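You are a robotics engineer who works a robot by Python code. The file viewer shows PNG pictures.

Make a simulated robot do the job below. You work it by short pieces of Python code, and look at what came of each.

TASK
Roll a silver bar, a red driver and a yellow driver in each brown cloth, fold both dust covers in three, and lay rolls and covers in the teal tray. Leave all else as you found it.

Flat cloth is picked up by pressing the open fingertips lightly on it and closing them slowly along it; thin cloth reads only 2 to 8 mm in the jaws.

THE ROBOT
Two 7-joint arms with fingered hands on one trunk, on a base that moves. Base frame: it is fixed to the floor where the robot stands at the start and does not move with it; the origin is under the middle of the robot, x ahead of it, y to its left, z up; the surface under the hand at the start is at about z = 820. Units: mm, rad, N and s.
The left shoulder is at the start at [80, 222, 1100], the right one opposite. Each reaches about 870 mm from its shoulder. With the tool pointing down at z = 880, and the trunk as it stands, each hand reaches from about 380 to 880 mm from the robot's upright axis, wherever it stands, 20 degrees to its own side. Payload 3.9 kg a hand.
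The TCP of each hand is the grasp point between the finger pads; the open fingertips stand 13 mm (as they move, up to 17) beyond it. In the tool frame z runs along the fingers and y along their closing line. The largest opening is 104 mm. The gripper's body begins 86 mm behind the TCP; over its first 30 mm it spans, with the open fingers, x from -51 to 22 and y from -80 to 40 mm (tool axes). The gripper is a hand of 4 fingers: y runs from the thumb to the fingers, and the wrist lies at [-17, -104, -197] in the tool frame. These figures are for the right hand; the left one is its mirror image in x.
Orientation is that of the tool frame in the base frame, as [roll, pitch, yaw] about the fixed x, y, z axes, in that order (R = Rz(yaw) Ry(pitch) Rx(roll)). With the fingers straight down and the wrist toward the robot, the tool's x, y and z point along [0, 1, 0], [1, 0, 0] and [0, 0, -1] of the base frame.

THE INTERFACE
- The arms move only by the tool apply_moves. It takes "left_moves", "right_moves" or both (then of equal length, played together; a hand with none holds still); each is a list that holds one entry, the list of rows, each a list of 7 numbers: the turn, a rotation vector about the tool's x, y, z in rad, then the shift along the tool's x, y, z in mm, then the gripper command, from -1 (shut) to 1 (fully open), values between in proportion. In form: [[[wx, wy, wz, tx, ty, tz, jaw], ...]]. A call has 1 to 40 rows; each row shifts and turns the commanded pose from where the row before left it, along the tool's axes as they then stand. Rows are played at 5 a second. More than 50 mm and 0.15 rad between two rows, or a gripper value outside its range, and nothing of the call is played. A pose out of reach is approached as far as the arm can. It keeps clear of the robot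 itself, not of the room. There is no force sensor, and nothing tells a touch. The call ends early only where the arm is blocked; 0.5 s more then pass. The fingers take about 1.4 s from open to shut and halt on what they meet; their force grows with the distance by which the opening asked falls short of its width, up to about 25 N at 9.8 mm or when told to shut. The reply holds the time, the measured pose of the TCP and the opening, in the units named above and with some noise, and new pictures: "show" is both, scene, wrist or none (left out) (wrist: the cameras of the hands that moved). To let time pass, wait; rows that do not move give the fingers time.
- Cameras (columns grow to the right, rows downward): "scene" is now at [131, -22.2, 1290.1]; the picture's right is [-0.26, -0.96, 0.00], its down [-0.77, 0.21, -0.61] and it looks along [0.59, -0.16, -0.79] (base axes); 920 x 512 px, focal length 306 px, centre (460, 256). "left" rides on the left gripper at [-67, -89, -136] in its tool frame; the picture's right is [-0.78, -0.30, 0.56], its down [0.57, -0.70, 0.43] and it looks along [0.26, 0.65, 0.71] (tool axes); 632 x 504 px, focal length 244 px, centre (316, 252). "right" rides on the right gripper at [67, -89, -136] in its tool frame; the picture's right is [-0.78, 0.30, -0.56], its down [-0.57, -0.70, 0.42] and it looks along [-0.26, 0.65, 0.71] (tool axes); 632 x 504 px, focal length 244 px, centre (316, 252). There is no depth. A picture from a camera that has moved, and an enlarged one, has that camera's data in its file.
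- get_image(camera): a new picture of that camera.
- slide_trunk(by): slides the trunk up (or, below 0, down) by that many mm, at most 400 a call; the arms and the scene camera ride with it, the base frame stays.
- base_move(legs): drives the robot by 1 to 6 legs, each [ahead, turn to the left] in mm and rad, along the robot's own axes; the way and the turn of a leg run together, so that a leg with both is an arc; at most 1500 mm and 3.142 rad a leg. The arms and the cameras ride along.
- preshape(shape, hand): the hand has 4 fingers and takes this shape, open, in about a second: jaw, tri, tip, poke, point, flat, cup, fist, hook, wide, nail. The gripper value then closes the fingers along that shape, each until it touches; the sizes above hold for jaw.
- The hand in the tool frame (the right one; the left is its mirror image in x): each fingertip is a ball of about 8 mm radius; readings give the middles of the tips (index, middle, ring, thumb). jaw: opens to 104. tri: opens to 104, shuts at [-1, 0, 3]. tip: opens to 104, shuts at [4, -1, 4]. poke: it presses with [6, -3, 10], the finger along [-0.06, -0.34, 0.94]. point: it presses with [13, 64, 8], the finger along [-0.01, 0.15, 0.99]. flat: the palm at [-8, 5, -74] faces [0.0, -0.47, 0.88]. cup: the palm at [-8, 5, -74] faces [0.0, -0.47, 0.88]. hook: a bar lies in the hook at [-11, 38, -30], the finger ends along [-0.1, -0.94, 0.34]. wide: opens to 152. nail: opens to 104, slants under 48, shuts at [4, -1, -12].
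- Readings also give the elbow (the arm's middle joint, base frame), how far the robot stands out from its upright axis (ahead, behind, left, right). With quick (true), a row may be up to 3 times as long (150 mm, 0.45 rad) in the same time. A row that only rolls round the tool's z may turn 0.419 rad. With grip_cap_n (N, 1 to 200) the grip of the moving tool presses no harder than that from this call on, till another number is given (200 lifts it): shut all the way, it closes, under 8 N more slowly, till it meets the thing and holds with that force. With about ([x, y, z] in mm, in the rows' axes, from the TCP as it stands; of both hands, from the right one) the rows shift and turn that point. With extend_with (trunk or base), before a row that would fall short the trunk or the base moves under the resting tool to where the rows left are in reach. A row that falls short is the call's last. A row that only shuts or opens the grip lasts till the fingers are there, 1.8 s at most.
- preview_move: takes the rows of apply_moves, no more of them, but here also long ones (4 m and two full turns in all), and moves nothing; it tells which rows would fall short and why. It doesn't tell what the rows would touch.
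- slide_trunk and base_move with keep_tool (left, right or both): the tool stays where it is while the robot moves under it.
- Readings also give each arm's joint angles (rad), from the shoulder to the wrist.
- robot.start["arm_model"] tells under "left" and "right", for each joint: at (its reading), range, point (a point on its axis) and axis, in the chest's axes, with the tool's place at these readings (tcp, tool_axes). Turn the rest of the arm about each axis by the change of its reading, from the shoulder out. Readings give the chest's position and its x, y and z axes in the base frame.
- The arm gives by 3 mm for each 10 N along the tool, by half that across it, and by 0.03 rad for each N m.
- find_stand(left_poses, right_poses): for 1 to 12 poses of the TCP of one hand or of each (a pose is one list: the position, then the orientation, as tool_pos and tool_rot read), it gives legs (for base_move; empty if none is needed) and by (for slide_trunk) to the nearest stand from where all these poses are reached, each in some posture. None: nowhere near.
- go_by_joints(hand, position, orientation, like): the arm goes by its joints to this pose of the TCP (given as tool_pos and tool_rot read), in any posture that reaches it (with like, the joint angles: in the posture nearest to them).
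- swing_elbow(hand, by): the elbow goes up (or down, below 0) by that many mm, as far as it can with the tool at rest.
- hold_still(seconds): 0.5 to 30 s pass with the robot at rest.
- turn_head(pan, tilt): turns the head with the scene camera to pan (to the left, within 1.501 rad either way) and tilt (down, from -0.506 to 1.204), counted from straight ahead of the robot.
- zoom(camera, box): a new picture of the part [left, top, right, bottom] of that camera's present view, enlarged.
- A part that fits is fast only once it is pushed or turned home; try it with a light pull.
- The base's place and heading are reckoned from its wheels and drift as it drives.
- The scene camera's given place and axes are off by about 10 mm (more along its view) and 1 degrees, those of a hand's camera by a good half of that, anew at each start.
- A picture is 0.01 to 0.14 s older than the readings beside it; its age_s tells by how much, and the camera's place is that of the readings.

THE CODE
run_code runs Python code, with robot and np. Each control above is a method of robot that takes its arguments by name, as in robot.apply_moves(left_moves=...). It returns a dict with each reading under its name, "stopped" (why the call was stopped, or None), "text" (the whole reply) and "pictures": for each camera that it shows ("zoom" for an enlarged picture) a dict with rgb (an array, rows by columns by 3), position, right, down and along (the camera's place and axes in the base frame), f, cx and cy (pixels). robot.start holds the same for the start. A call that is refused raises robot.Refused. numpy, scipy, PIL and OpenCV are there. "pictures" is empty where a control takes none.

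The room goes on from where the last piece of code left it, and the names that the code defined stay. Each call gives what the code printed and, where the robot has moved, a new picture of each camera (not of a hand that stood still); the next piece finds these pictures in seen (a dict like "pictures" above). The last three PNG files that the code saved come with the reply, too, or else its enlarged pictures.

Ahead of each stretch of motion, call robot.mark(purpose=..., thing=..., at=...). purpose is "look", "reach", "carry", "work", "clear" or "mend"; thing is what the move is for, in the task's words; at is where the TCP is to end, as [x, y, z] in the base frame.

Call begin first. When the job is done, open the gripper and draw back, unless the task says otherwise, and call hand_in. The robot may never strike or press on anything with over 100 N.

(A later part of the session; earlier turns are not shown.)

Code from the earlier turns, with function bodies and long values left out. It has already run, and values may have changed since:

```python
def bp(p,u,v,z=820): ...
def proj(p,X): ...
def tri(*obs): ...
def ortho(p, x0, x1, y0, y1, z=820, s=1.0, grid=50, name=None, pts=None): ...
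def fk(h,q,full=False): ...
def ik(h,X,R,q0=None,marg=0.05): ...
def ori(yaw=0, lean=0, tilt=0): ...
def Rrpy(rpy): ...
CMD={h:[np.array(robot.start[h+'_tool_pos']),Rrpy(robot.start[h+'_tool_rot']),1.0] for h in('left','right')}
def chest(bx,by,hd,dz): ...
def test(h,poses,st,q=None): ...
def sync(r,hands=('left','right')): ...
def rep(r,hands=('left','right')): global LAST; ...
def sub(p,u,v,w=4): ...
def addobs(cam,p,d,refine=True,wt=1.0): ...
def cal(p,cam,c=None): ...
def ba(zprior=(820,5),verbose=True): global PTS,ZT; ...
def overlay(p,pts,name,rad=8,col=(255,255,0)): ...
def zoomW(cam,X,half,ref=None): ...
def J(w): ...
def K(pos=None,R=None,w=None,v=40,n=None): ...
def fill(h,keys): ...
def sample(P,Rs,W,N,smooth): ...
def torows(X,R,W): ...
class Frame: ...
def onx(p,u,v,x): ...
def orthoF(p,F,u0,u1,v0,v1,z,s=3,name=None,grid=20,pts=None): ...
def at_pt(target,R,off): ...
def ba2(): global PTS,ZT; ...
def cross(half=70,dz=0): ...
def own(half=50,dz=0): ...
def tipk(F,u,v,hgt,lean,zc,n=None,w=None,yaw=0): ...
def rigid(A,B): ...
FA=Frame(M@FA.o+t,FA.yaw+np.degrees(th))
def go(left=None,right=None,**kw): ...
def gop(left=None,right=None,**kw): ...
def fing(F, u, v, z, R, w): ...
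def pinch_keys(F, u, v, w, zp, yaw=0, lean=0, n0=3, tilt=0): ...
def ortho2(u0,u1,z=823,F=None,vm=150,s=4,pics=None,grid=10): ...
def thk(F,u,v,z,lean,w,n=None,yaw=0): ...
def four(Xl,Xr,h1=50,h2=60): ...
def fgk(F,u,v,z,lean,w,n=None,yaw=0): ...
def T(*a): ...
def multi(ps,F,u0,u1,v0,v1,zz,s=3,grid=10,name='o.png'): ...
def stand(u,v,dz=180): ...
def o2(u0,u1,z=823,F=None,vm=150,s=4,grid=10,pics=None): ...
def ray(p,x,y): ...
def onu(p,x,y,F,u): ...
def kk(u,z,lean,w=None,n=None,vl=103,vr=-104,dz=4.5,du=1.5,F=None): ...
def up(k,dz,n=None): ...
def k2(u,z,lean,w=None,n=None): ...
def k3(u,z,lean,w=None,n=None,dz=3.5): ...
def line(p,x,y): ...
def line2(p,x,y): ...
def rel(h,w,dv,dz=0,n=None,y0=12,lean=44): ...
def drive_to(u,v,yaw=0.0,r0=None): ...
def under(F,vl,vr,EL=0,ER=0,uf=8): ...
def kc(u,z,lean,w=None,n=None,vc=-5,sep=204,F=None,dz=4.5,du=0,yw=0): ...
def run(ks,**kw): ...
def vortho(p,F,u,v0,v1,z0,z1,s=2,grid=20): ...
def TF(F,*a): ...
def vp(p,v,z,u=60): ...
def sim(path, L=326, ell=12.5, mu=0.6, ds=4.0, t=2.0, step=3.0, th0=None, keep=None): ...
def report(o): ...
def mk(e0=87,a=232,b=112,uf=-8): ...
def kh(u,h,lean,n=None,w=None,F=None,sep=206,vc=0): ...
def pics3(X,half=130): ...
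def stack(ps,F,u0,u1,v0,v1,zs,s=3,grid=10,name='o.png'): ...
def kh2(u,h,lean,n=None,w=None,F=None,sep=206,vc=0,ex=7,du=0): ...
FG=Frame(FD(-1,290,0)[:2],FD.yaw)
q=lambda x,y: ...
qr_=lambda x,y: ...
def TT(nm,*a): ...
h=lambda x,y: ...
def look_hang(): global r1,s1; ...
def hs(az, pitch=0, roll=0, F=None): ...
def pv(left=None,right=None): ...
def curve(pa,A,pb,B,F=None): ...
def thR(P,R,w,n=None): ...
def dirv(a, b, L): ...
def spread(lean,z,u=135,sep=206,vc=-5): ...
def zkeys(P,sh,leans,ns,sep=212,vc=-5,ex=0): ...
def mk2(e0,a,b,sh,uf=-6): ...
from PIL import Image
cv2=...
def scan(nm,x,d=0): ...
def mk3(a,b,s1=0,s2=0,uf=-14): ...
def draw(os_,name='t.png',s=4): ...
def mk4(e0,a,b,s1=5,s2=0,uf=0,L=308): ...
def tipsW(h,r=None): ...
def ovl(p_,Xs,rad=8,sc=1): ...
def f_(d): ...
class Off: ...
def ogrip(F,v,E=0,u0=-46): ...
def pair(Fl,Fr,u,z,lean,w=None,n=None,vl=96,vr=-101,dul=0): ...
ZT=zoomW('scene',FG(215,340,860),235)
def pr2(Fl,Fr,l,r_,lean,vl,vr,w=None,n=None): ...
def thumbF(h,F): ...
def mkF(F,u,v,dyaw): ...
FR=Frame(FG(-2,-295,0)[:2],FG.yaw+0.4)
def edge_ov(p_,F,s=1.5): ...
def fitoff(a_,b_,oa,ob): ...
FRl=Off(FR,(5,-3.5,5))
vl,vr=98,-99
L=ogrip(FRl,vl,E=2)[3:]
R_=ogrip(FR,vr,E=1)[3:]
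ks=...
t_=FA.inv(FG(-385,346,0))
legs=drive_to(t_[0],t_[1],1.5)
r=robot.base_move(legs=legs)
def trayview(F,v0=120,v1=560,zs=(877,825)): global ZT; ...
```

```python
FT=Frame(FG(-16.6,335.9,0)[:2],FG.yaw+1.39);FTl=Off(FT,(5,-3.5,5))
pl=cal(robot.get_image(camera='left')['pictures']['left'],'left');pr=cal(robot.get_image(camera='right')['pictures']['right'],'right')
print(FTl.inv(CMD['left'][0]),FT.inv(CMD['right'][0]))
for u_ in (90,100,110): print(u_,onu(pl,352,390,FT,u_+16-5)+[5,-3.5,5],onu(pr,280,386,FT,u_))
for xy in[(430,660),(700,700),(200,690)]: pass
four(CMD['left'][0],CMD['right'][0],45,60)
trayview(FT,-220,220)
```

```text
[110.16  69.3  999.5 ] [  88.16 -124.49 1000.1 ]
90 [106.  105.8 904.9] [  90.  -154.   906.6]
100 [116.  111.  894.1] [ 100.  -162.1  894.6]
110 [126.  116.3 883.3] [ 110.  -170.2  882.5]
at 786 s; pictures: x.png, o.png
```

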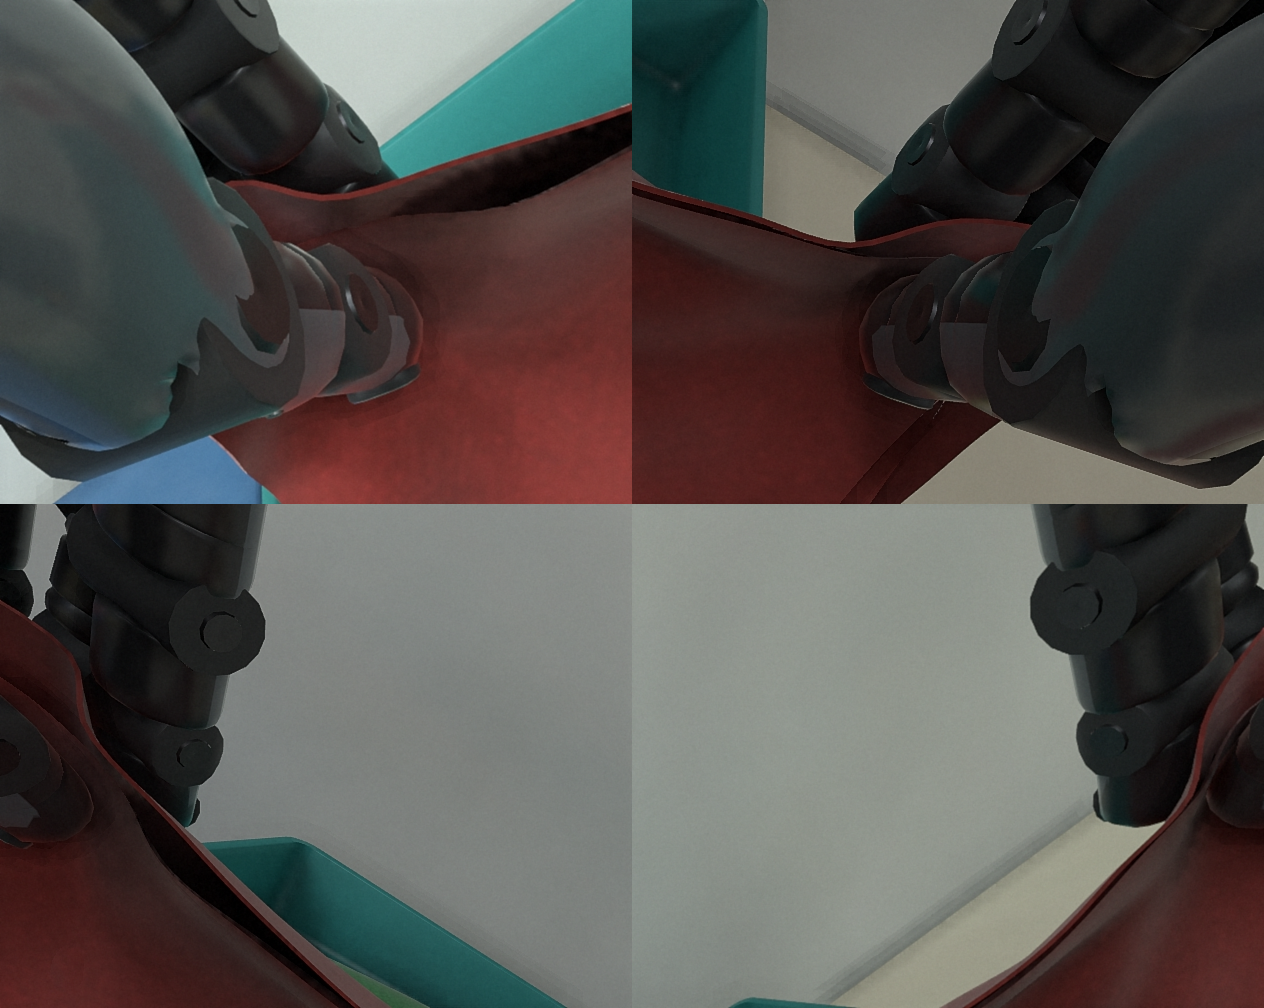

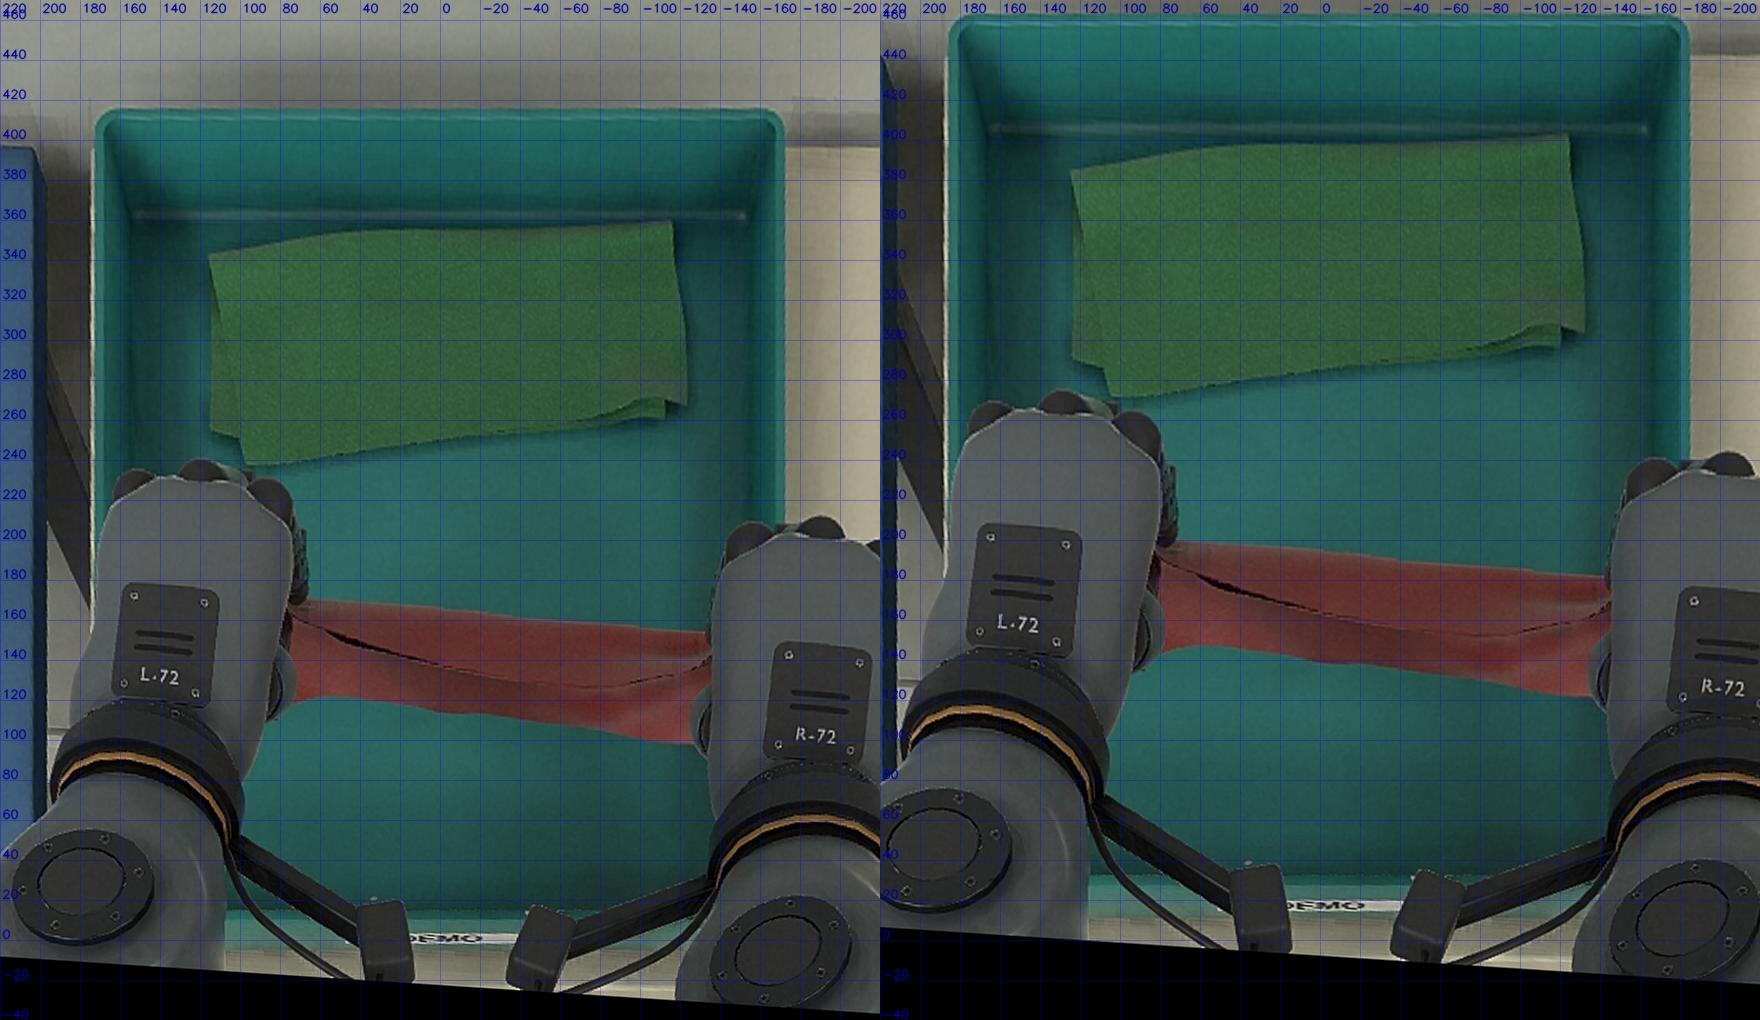

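```python
vl,vr=96,-99
path=[((205,992),-30,4),((280,955),-30,4),((286,920),-29,3),((265,896),-28,3),((233,868),-26,3),((203,847),-24,4)]
ks=[pr2(FTl,FT,(a1[0]-2,a1[1]),(a1[0]+2,a1[1]),l_,vl,vr,n=n_) for a1,l_,n_ in path]
robot.mark(purpose="carry",thing="red dust cover",at=[float(x) for x in ks[-1][0]['pos']])
r=run(ks)
ps=pics3(FT(260,0,840),125)
orthoF(ps[0],FT,140,420,-180,180,828,s=3.5,name='s.png',grid=10)
```

```text
t 790.3 stopped None chest [-19.7, 536.8, 1395.4]
  left [530.9 576.  842.1] d [-0.91  0.16  0.1 ] dR [0.2 0.1 0.1] w 0.0 elb [149.9, 838.1, 1126.9] q [0.093, 0.442, -0.894, 1.29, -1.004, -0.695, 1.826]
    tips [[-7.2, 4.7, 4.6], [10.9, 4.2, 5.2], [28.3, 0.1, 0.6], [-0.5, -11.1, 2.9]] z [839.8, 839.1, 841.7, 835.0]
  right [521.  378.1 847.1] d [-0.47  0.69  0.1 ] dR [ 0.2 -0.1  0.1] w 0.0 elb [183.8, 163.1, 1201.0] q [0.688, 0.572, -1.698, 1.262, -0.599, -0.913, 2.239]
    tips [[6.8, 2.9, 3.8], [-11.5, 3.0, 4.9], [-28.6, 1.2, 1.0], [-0.6, -10.6, 4.3]] z [844.8, 843.8, 846.6, 838.8]
at 790 s; pictures: scene, right, left, s.png
```

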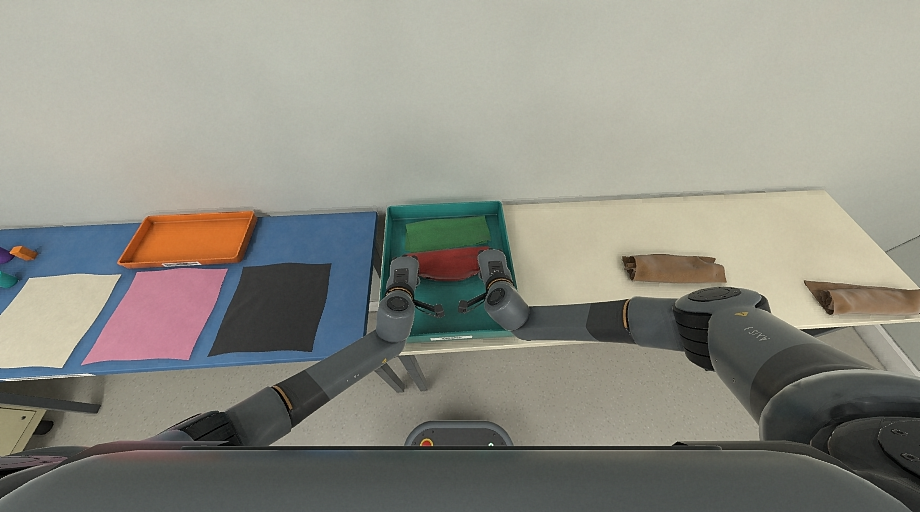

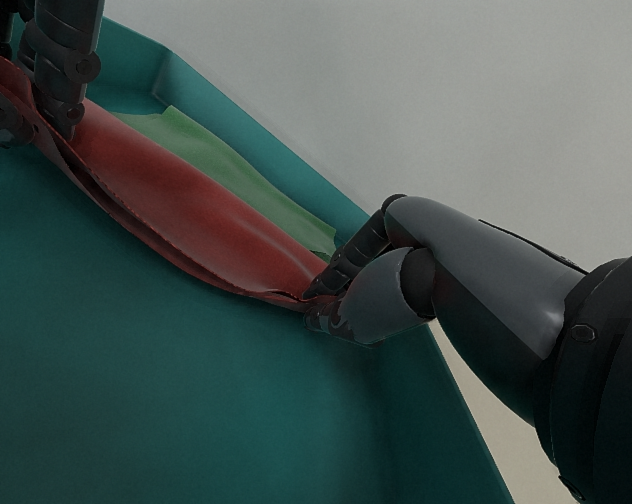

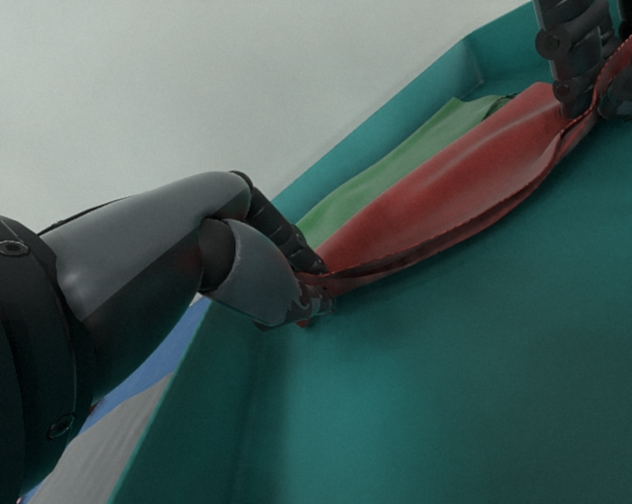

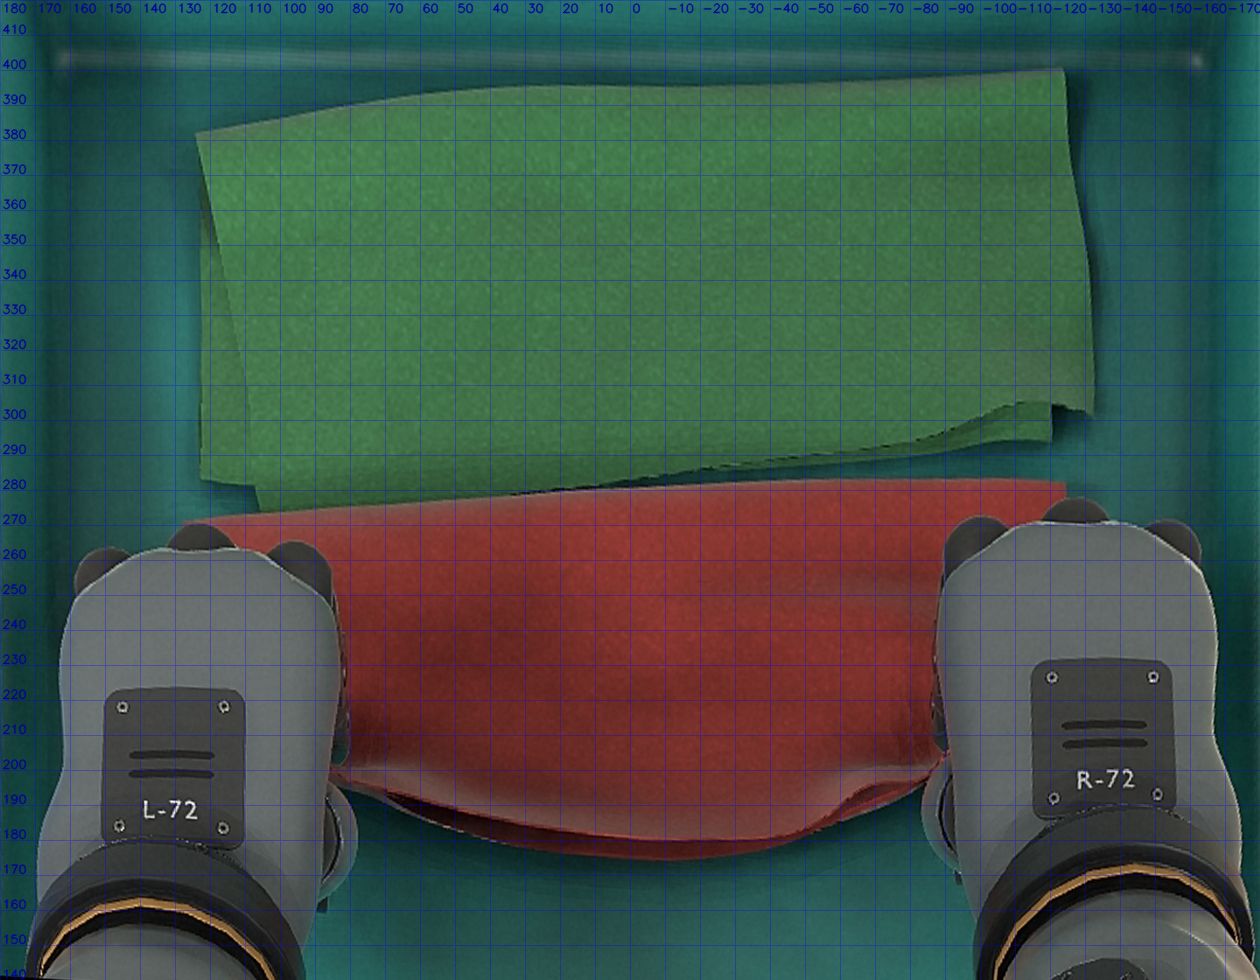

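```python
tl,tr=thumbF('left',FTl),thumbF('right',FT);print(tl,tr)
L=[thk(FTl,tl[0],vl,tl[2],-24,22,n=2),thk(FTl,tl[0]-38,vl,tl[2]-2,-24,40,n=4),K(FTl(150,vl,905),FT.R(0,-20),56,n=3),K(FTl(105,vl+4,985),FT.R(0,-5),80,n=4)]
R_=[thk(FT,tr[0],vr,tr[2],-24,22,n=2),thk(FT,tr[0]-36,vr,tr[2]-2,-24,40,n=4),K(FT(153,vr,905),FT.R(0,-20),56,n=3),K(FT(92,vr-20,985),FT.R(0,-5),80,n=4)]
robot.mark(purpose="clear",thing="red dust cover",at=[float(x) for x in L[-1]['pos']])
r=gop(left=L,right=R_)
sc=zoomW('scene',FT(270,0,830),135)
orthoF(sc,FT,140,420,-180,180,828,s=3.5,name='s.png',grid=10)
sA=zoomW('scene',FT(175,-630,840),170)
orthoF(sA,FT,80,280,-820,-440,835,s=3,name='t.png',grid=20)
```

```text
[194.   96.  840.6] [198.  -99.  840.6]
t 793.5 stopped None chest [-19.0, 536.8, 1395.2]
  left [436.8 589.8 979.8] d [ 0.15  0.64 -0.2 ] dR [-0.1  0.  -0.1] w 76.6 elb [120.9, 903.0, 1154.1] q [-0.037, 0.668, -0.859, 2.14, -0.272, -1.232, 1.157]
    tips [[-10.6, 47.3, 4.5], [11.2, 47.7, 4.1], [34.0, 48.0, 0.6], [-0.4, -48.7, 3.2]] z [979.4, 979.8, 983.3, 972.4]
  right [406.7 368.6 985.3] d [-0.36  0.11  0.3 ] dR [0.1 0.2 0.1] w 78.4 elb [155.0, 65.1, 1295.9] q [0.798, 1.045, -1.653, 2.187, -0.038, -1.173, 1.792]
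    tips [[10.6, 46.6, 4.1], [-10.8, 47.8, 4.5], [-33.7, 47.3, 1.2], [-0.1, -48.8, 3.0]] z [985.1, 984.8, 988.0, 978.2]
at 794 s; pictures: scene, right, left, s.png, t.png
```

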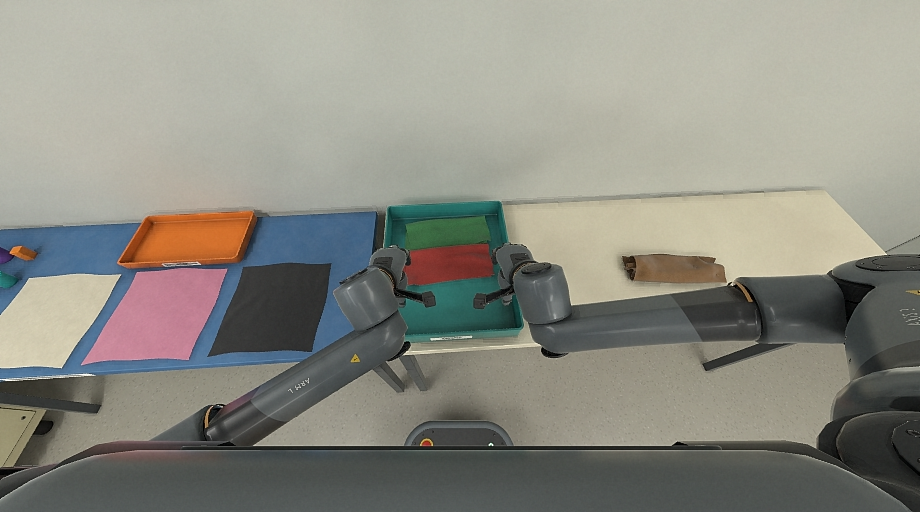

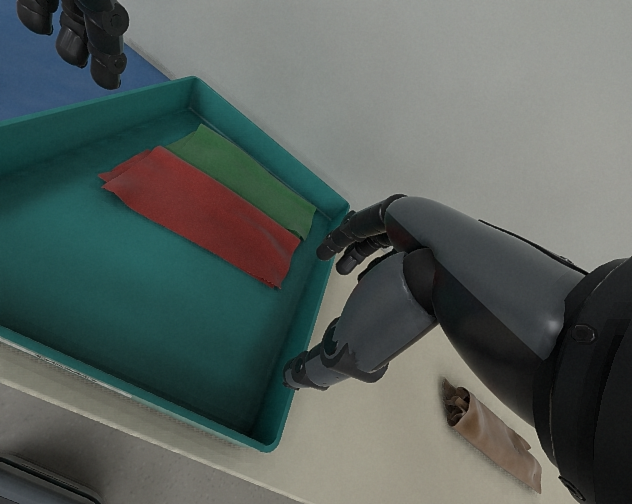

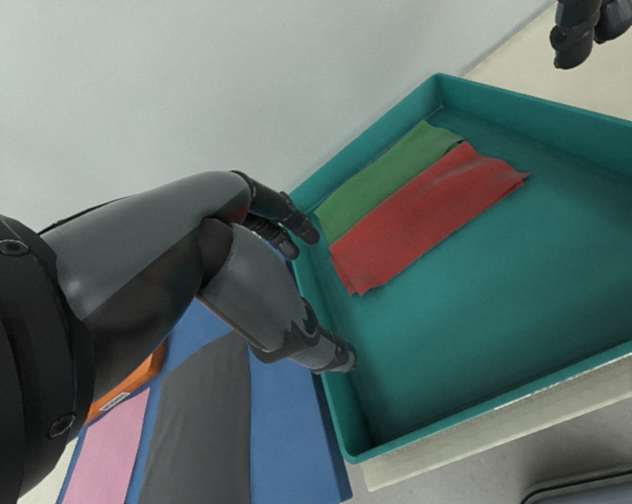

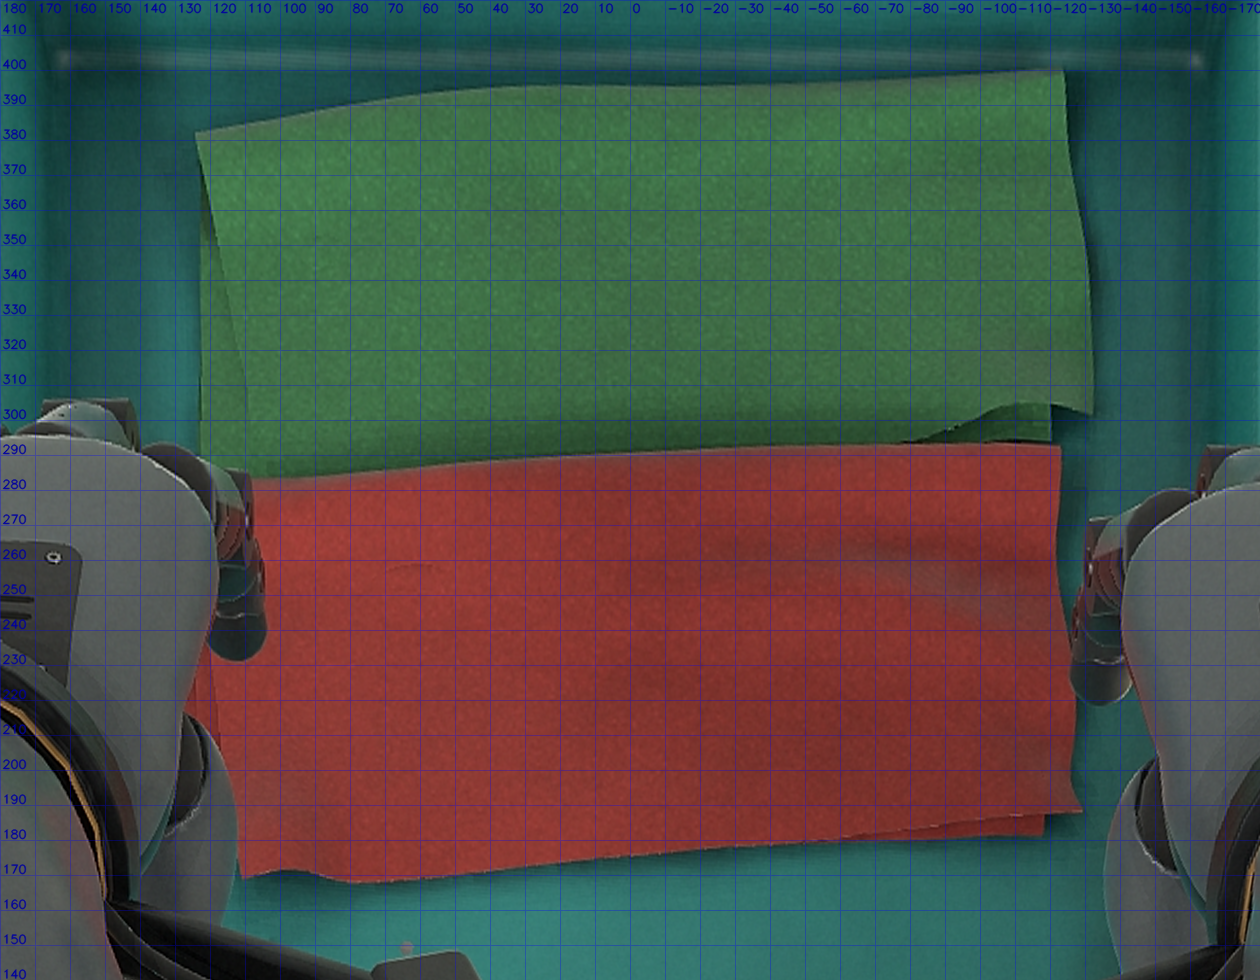

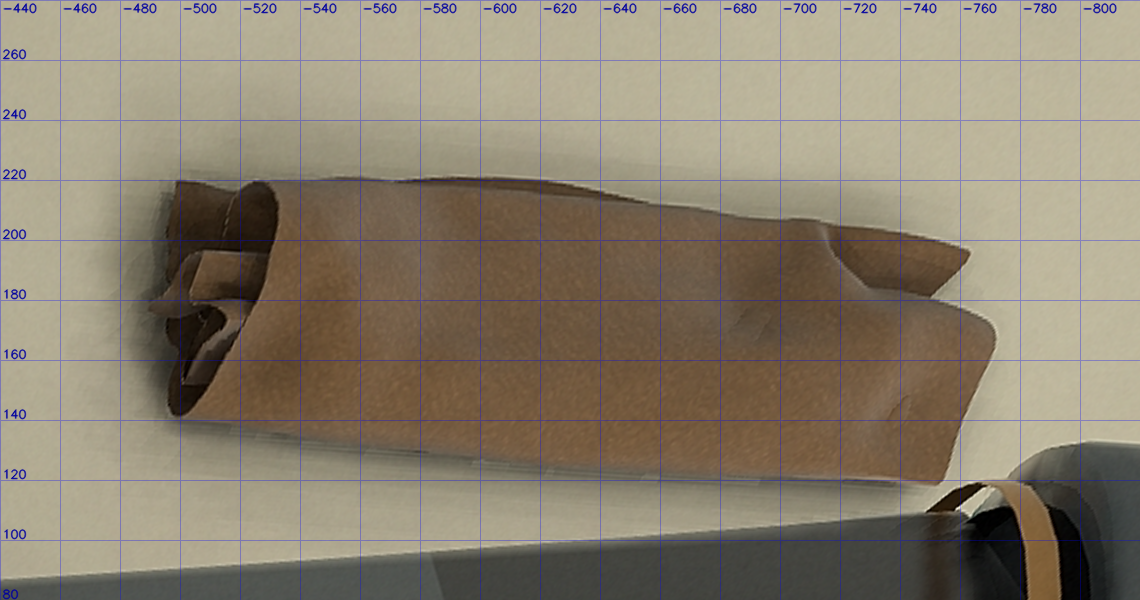

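```python
t_=FA.inv(FT(-395,-632,0));legs=drive_to(t_[0],t_[1],FT.yaw-FA.yaw-1.5);print(legs)
robot.mark(purpose="reach",thing="first roll",at=[float(x) for x in FT(55,-520,980)])
r=robot.base_move(legs=legs);sync(r);rep(r);print(r['robot x, y, heading'],FT.inv(np.r_[r['robot x, y, heading'][:2],0]),np.degrees(r['robot x, y, heading'][2])-FT.yaw)
ps=pics3(FT(170,-625,835),130)
stack(ps,FT,100,250,-790,-460,[835,835,835],s=3.2,name='s.png')
```

```text
[[0, 1.5682330140463803], [-639.82468720724, 0], [0, -1.5237757100879785]]
t 804.5 stopped None chest [-123.5, -84.9, 1395.6]
  left [330.1 -18.5 979.7] d [0. 0. 0.] dR [0. 0. 0.] w 76.8 elb [5.1, 286.0, 1154.0] q [-0.038, 0.665, -0.859, 2.138, -0.272, -1.232, 1.155]
    tips [[-10.6, 47.3, 4.5], [11.2, 47.7, 4.1], [34.0, 48.0, 0.6], [-0.4, -48.7, 3.2]] z [979.4, 979.8, 983.3, 972.3]
  right [ 307.5 -240.1  984.7] d [0. 0. 0.] dR [0. 0. 0.] w 78.7 elb [64.1, -550.0, 1295.2] q [0.794, 1.044, -1.649, 2.183, -0.04, -1.173, 1.791]
    tips [[10.6, 46.6, 4.1], [-10.8, 47.8, 4.5], [-33.7, 47.3, 1.2], [-0.1, -48.8, 3.0]] z [984.6, 984.3, 987.5, 977.5]
[-124.1, -85.8, -0.137] [-392.48 -622.77    0.  ] -2.2710467204411042
at 804 s; pictures: scene, right, left, s.png
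```

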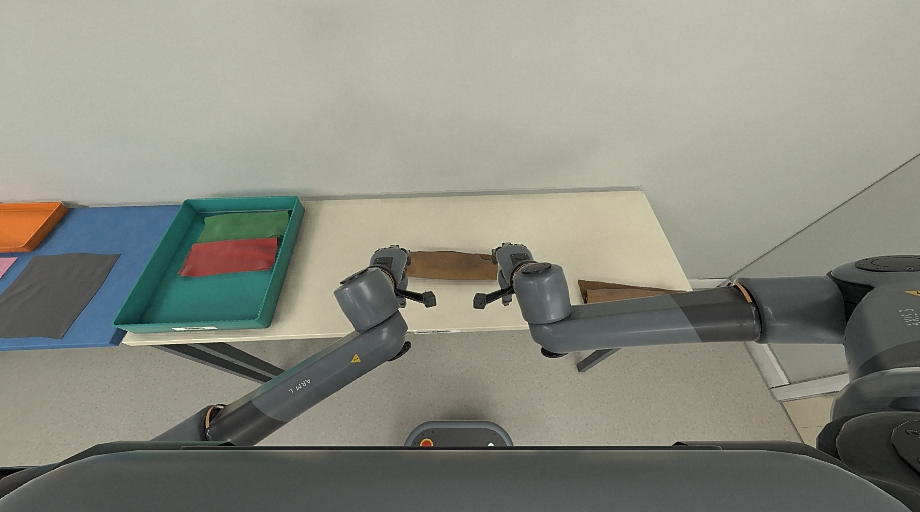

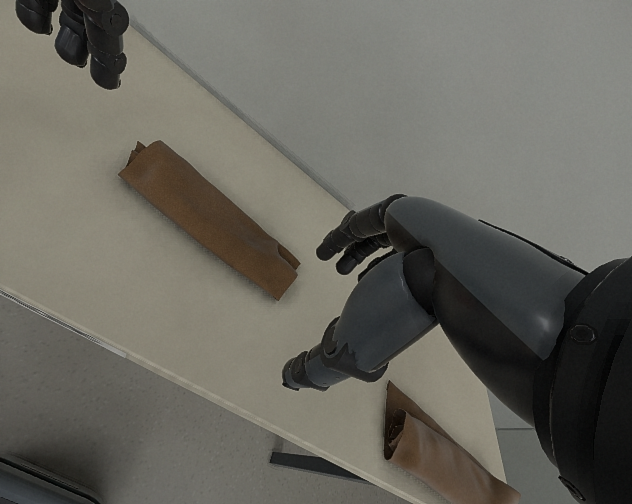

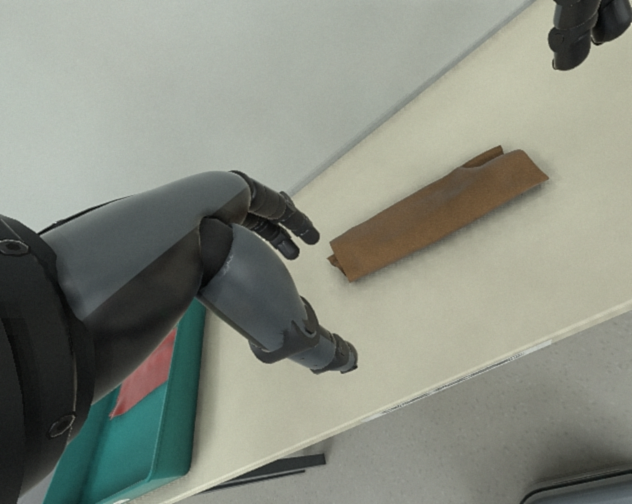

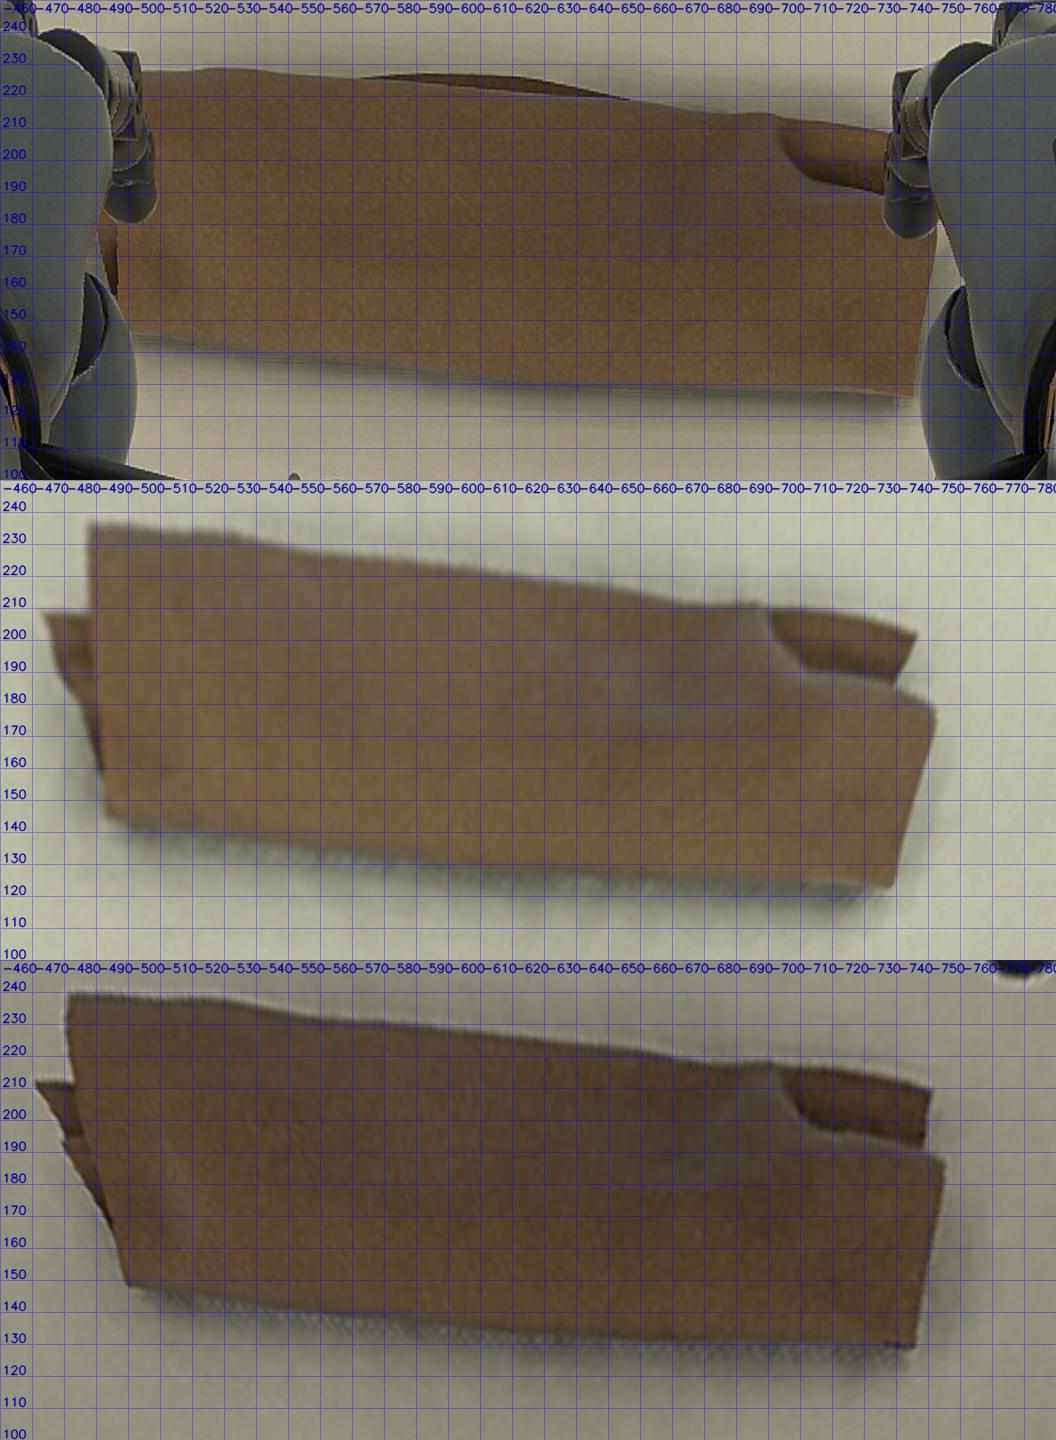

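```python
FQ=Frame(FT(177,-612.5,0)[:2],FT.yaw-4.0);FQl=Off(FQ,(5,-3.5,5))
vl,vr=106,-106
ks=[pair(FQl,FQ,-45,945,-2,w=88,n=4,vl=vl,vr=vr),pair(FQl,FQ,0,885,1,w=90,n=4,vl=vl,vr=vr,dul=1)]
robot.mark(purpose="reach",thing="first roll",at=[float(x) for x in FQl(1,vl,836)])
r=run(ks)
ps=pics3(FQ(0,0,835),130)
a_=zoomW('left',FQ(-3,108,845),75);b_=zoomW('right',FQ(0,-106,850),75)
def mark_pts(p_,Xs,c=(255,255,0)):
    im=p_['rgb'].copy()
    for X in Xs:
        t=proj(p_,X);rr=8*p_['f']/((X-p_['position'])@p_['along']);cv2.circle(im,(int(t[0]),int(t[1])),int(rr),c,1,cv2.LINE_AA)
    return im
Image.fromarray(np.hstack([mark_pts(a_,[t-[0,0,49] for t in tipsW('left')]),mark_pts(b_,[t-[0,0,50] for t in tipsW('right')])])).save('h.png')
stack(ps[1:],FQ,-70,70,-160,160,[826,831],s=3.5,name='s.png')
```

```text
t 806.7 stopped None chest [-123.9, -84.5, 1395.4]
  left [457.3 -22.4 880. ] d [-0.66 -0.1   0.  ] dR [-0.1 -0.1 -0. ] w 89.0 elb [100.9, 231.1, 1152.9] q [0.304, 0.525, -0.855, 1.506, 0.059, -0.909, 0.981]
    tips [[-12.3, 52.3, 3.6], [10.3, 51.2, 4.4], [34.0, 51.8, 0.8], [0.4, -54.6, 3.9]] z [875.6, 874.8, 878.3, 877.0]
  right [ 426.  -234.6  885.9] d [-0.05  0.86  0.9 ] dR [-0.3 -0.2  0.2] w 89.0 elb [125.1, -469.0, 1249.2] q [0.864, 0.667, -1.614, 1.522, 0.229, -0.934, 1.721]
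    tips [[11.9, 53.6, 4.1], [-10.7, 52.1, 4.4], [-34.0, 51.8, 0.5], [0.3, -53.9, 3.2]] z [881.1, 880.9, 884.9, 883.4]
at 807 s; pictures: scene, right, left, h.png, s.png
```

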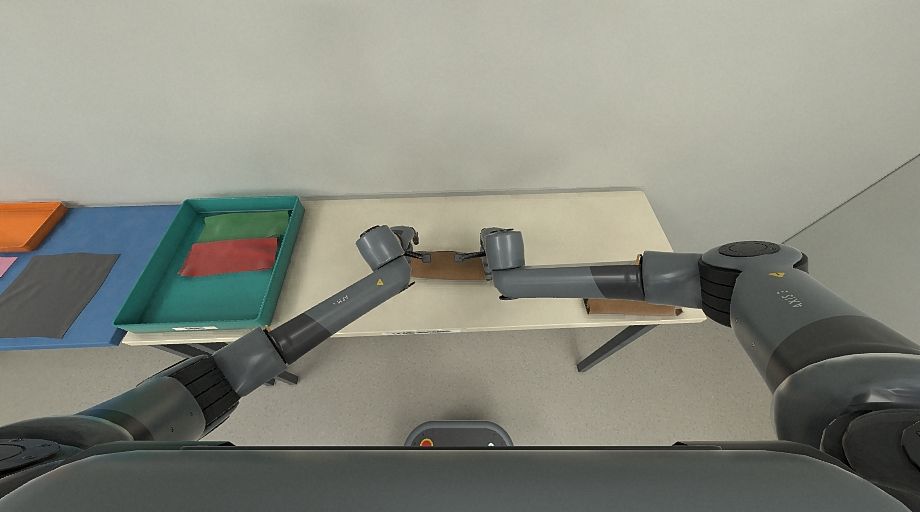

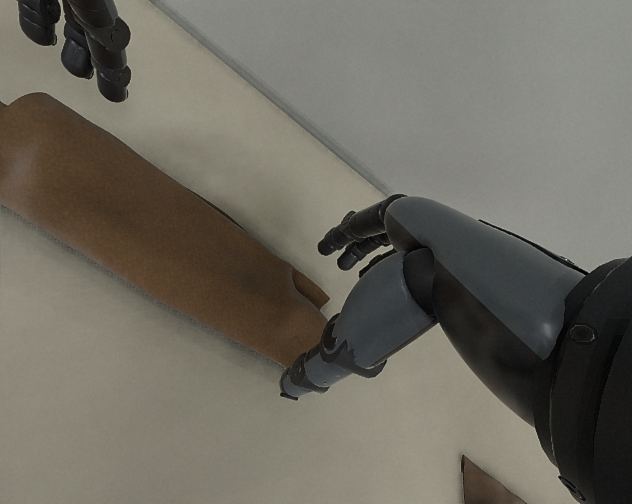

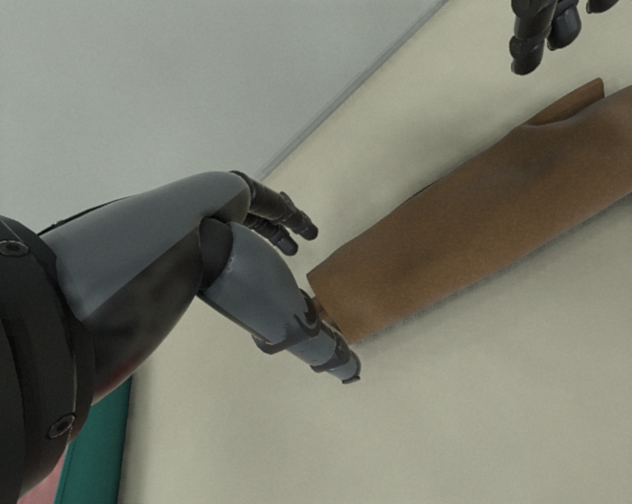

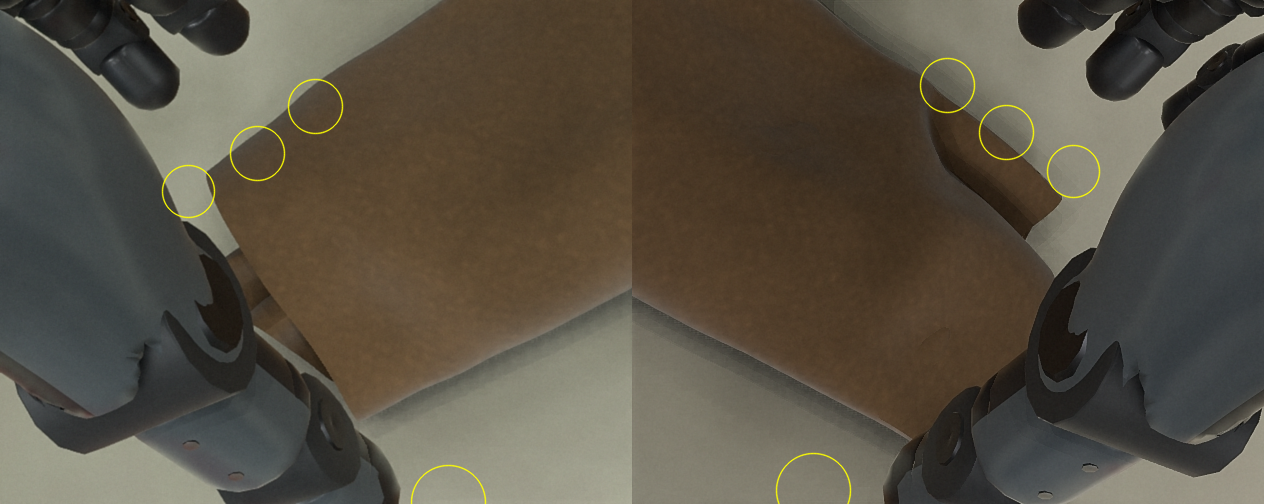

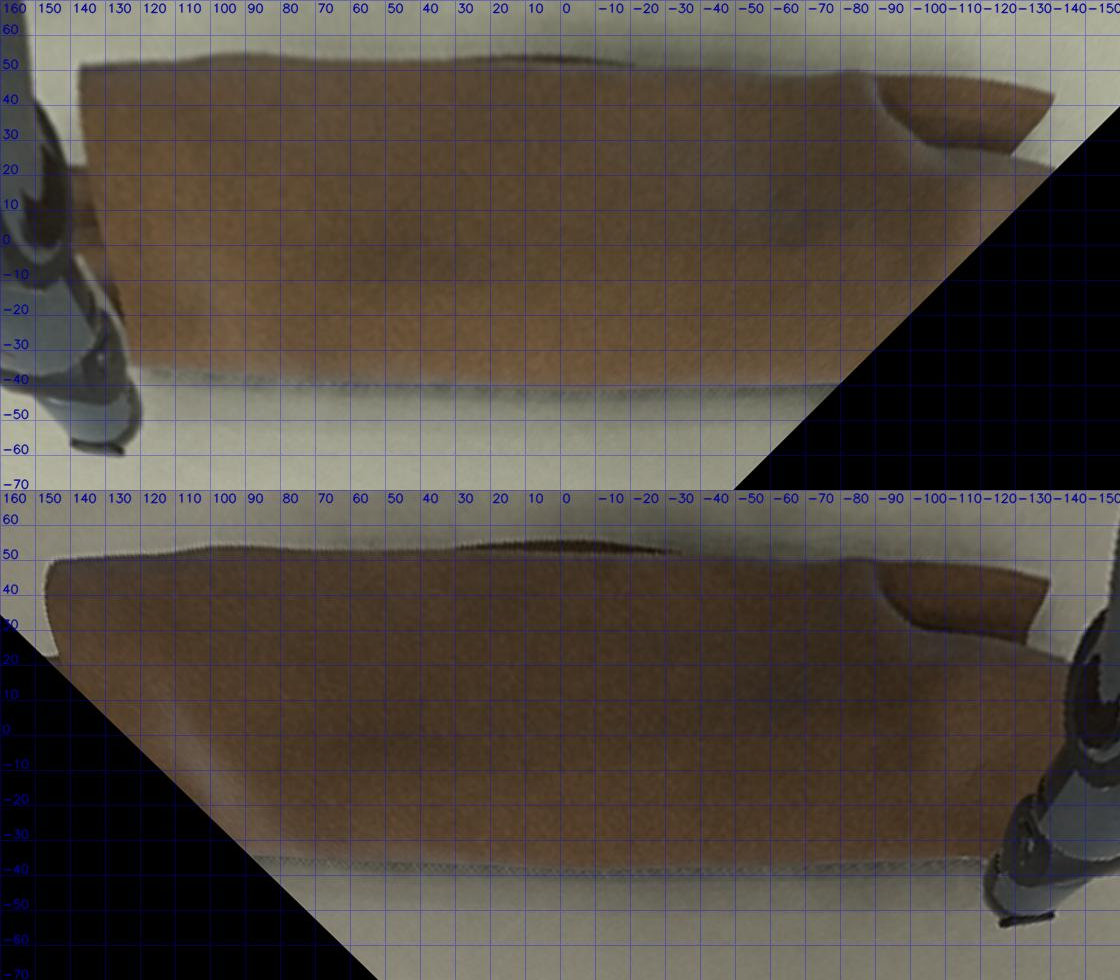

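```python
def prz(Fl,Fr,u,zl,zr,lean,w,n,vl,vr,dul=0): return K(Fl(u+dul,vl,zl),Fl.R(0,lean),w,n=n),K(Fr(u,vr,zr),Fr.R(0,lean),w,n=n)
ks=[prz(FQl,FQ,3,850,849,1,90,3,vl,vr,1),prz(FQl,FQ,3,836,834.5,1,88,2,vl,vr,1),prz(FQl,FQ,2,836,834.5,1,40,5,vl,vr,2),prz(FQl,FQ,1,836.5,835,1,0,5,vl,vr,3)]
r=run(ks,grip_cap_n=25)
four(CMD['left'][0],CMD['right'][0],65,70)
```

```text
t 813.6 stopped None chest [-124.1, -84.3, 1395.0]
  left [460.9 -23.3 831.6] d [-0.02 -0.5   0.1 ] dR [-0.1 -0.2 -0. ] w 10.6 elb [101.8, 208.0, 1145.0] q [0.316, 0.443, -0.876, 1.299, 0.0, -0.771, 1.011]
    tips [[-8.5, 12.4, 3.2], [11.0, 9.9, 2.1], [30.2, 9.1, 0.3], [-0.6, -1.8, -0.2]] z [828.2, 829.3, 831.1, 831.8]
  right [ 427.4 -235.1  836. ] d [0.37 0.52 1.  ] dR [-0.1  0.   0.2] w 13.3 elb [120.2, -444.0, 1221.9] q [0.798, 0.559, -1.623, 1.316, 0.166, -0.834, 1.74]
    tips [[7.6, 13.6, 2.5], [-10.7, 13.9, 4.0], [-29.7, 9.4, 0.0], [2.3, -3.8, -0.8]] z [833.3, 831.8, 835.9, 836.9]
at 817 s; pictures: scene, right, left, x.png
```

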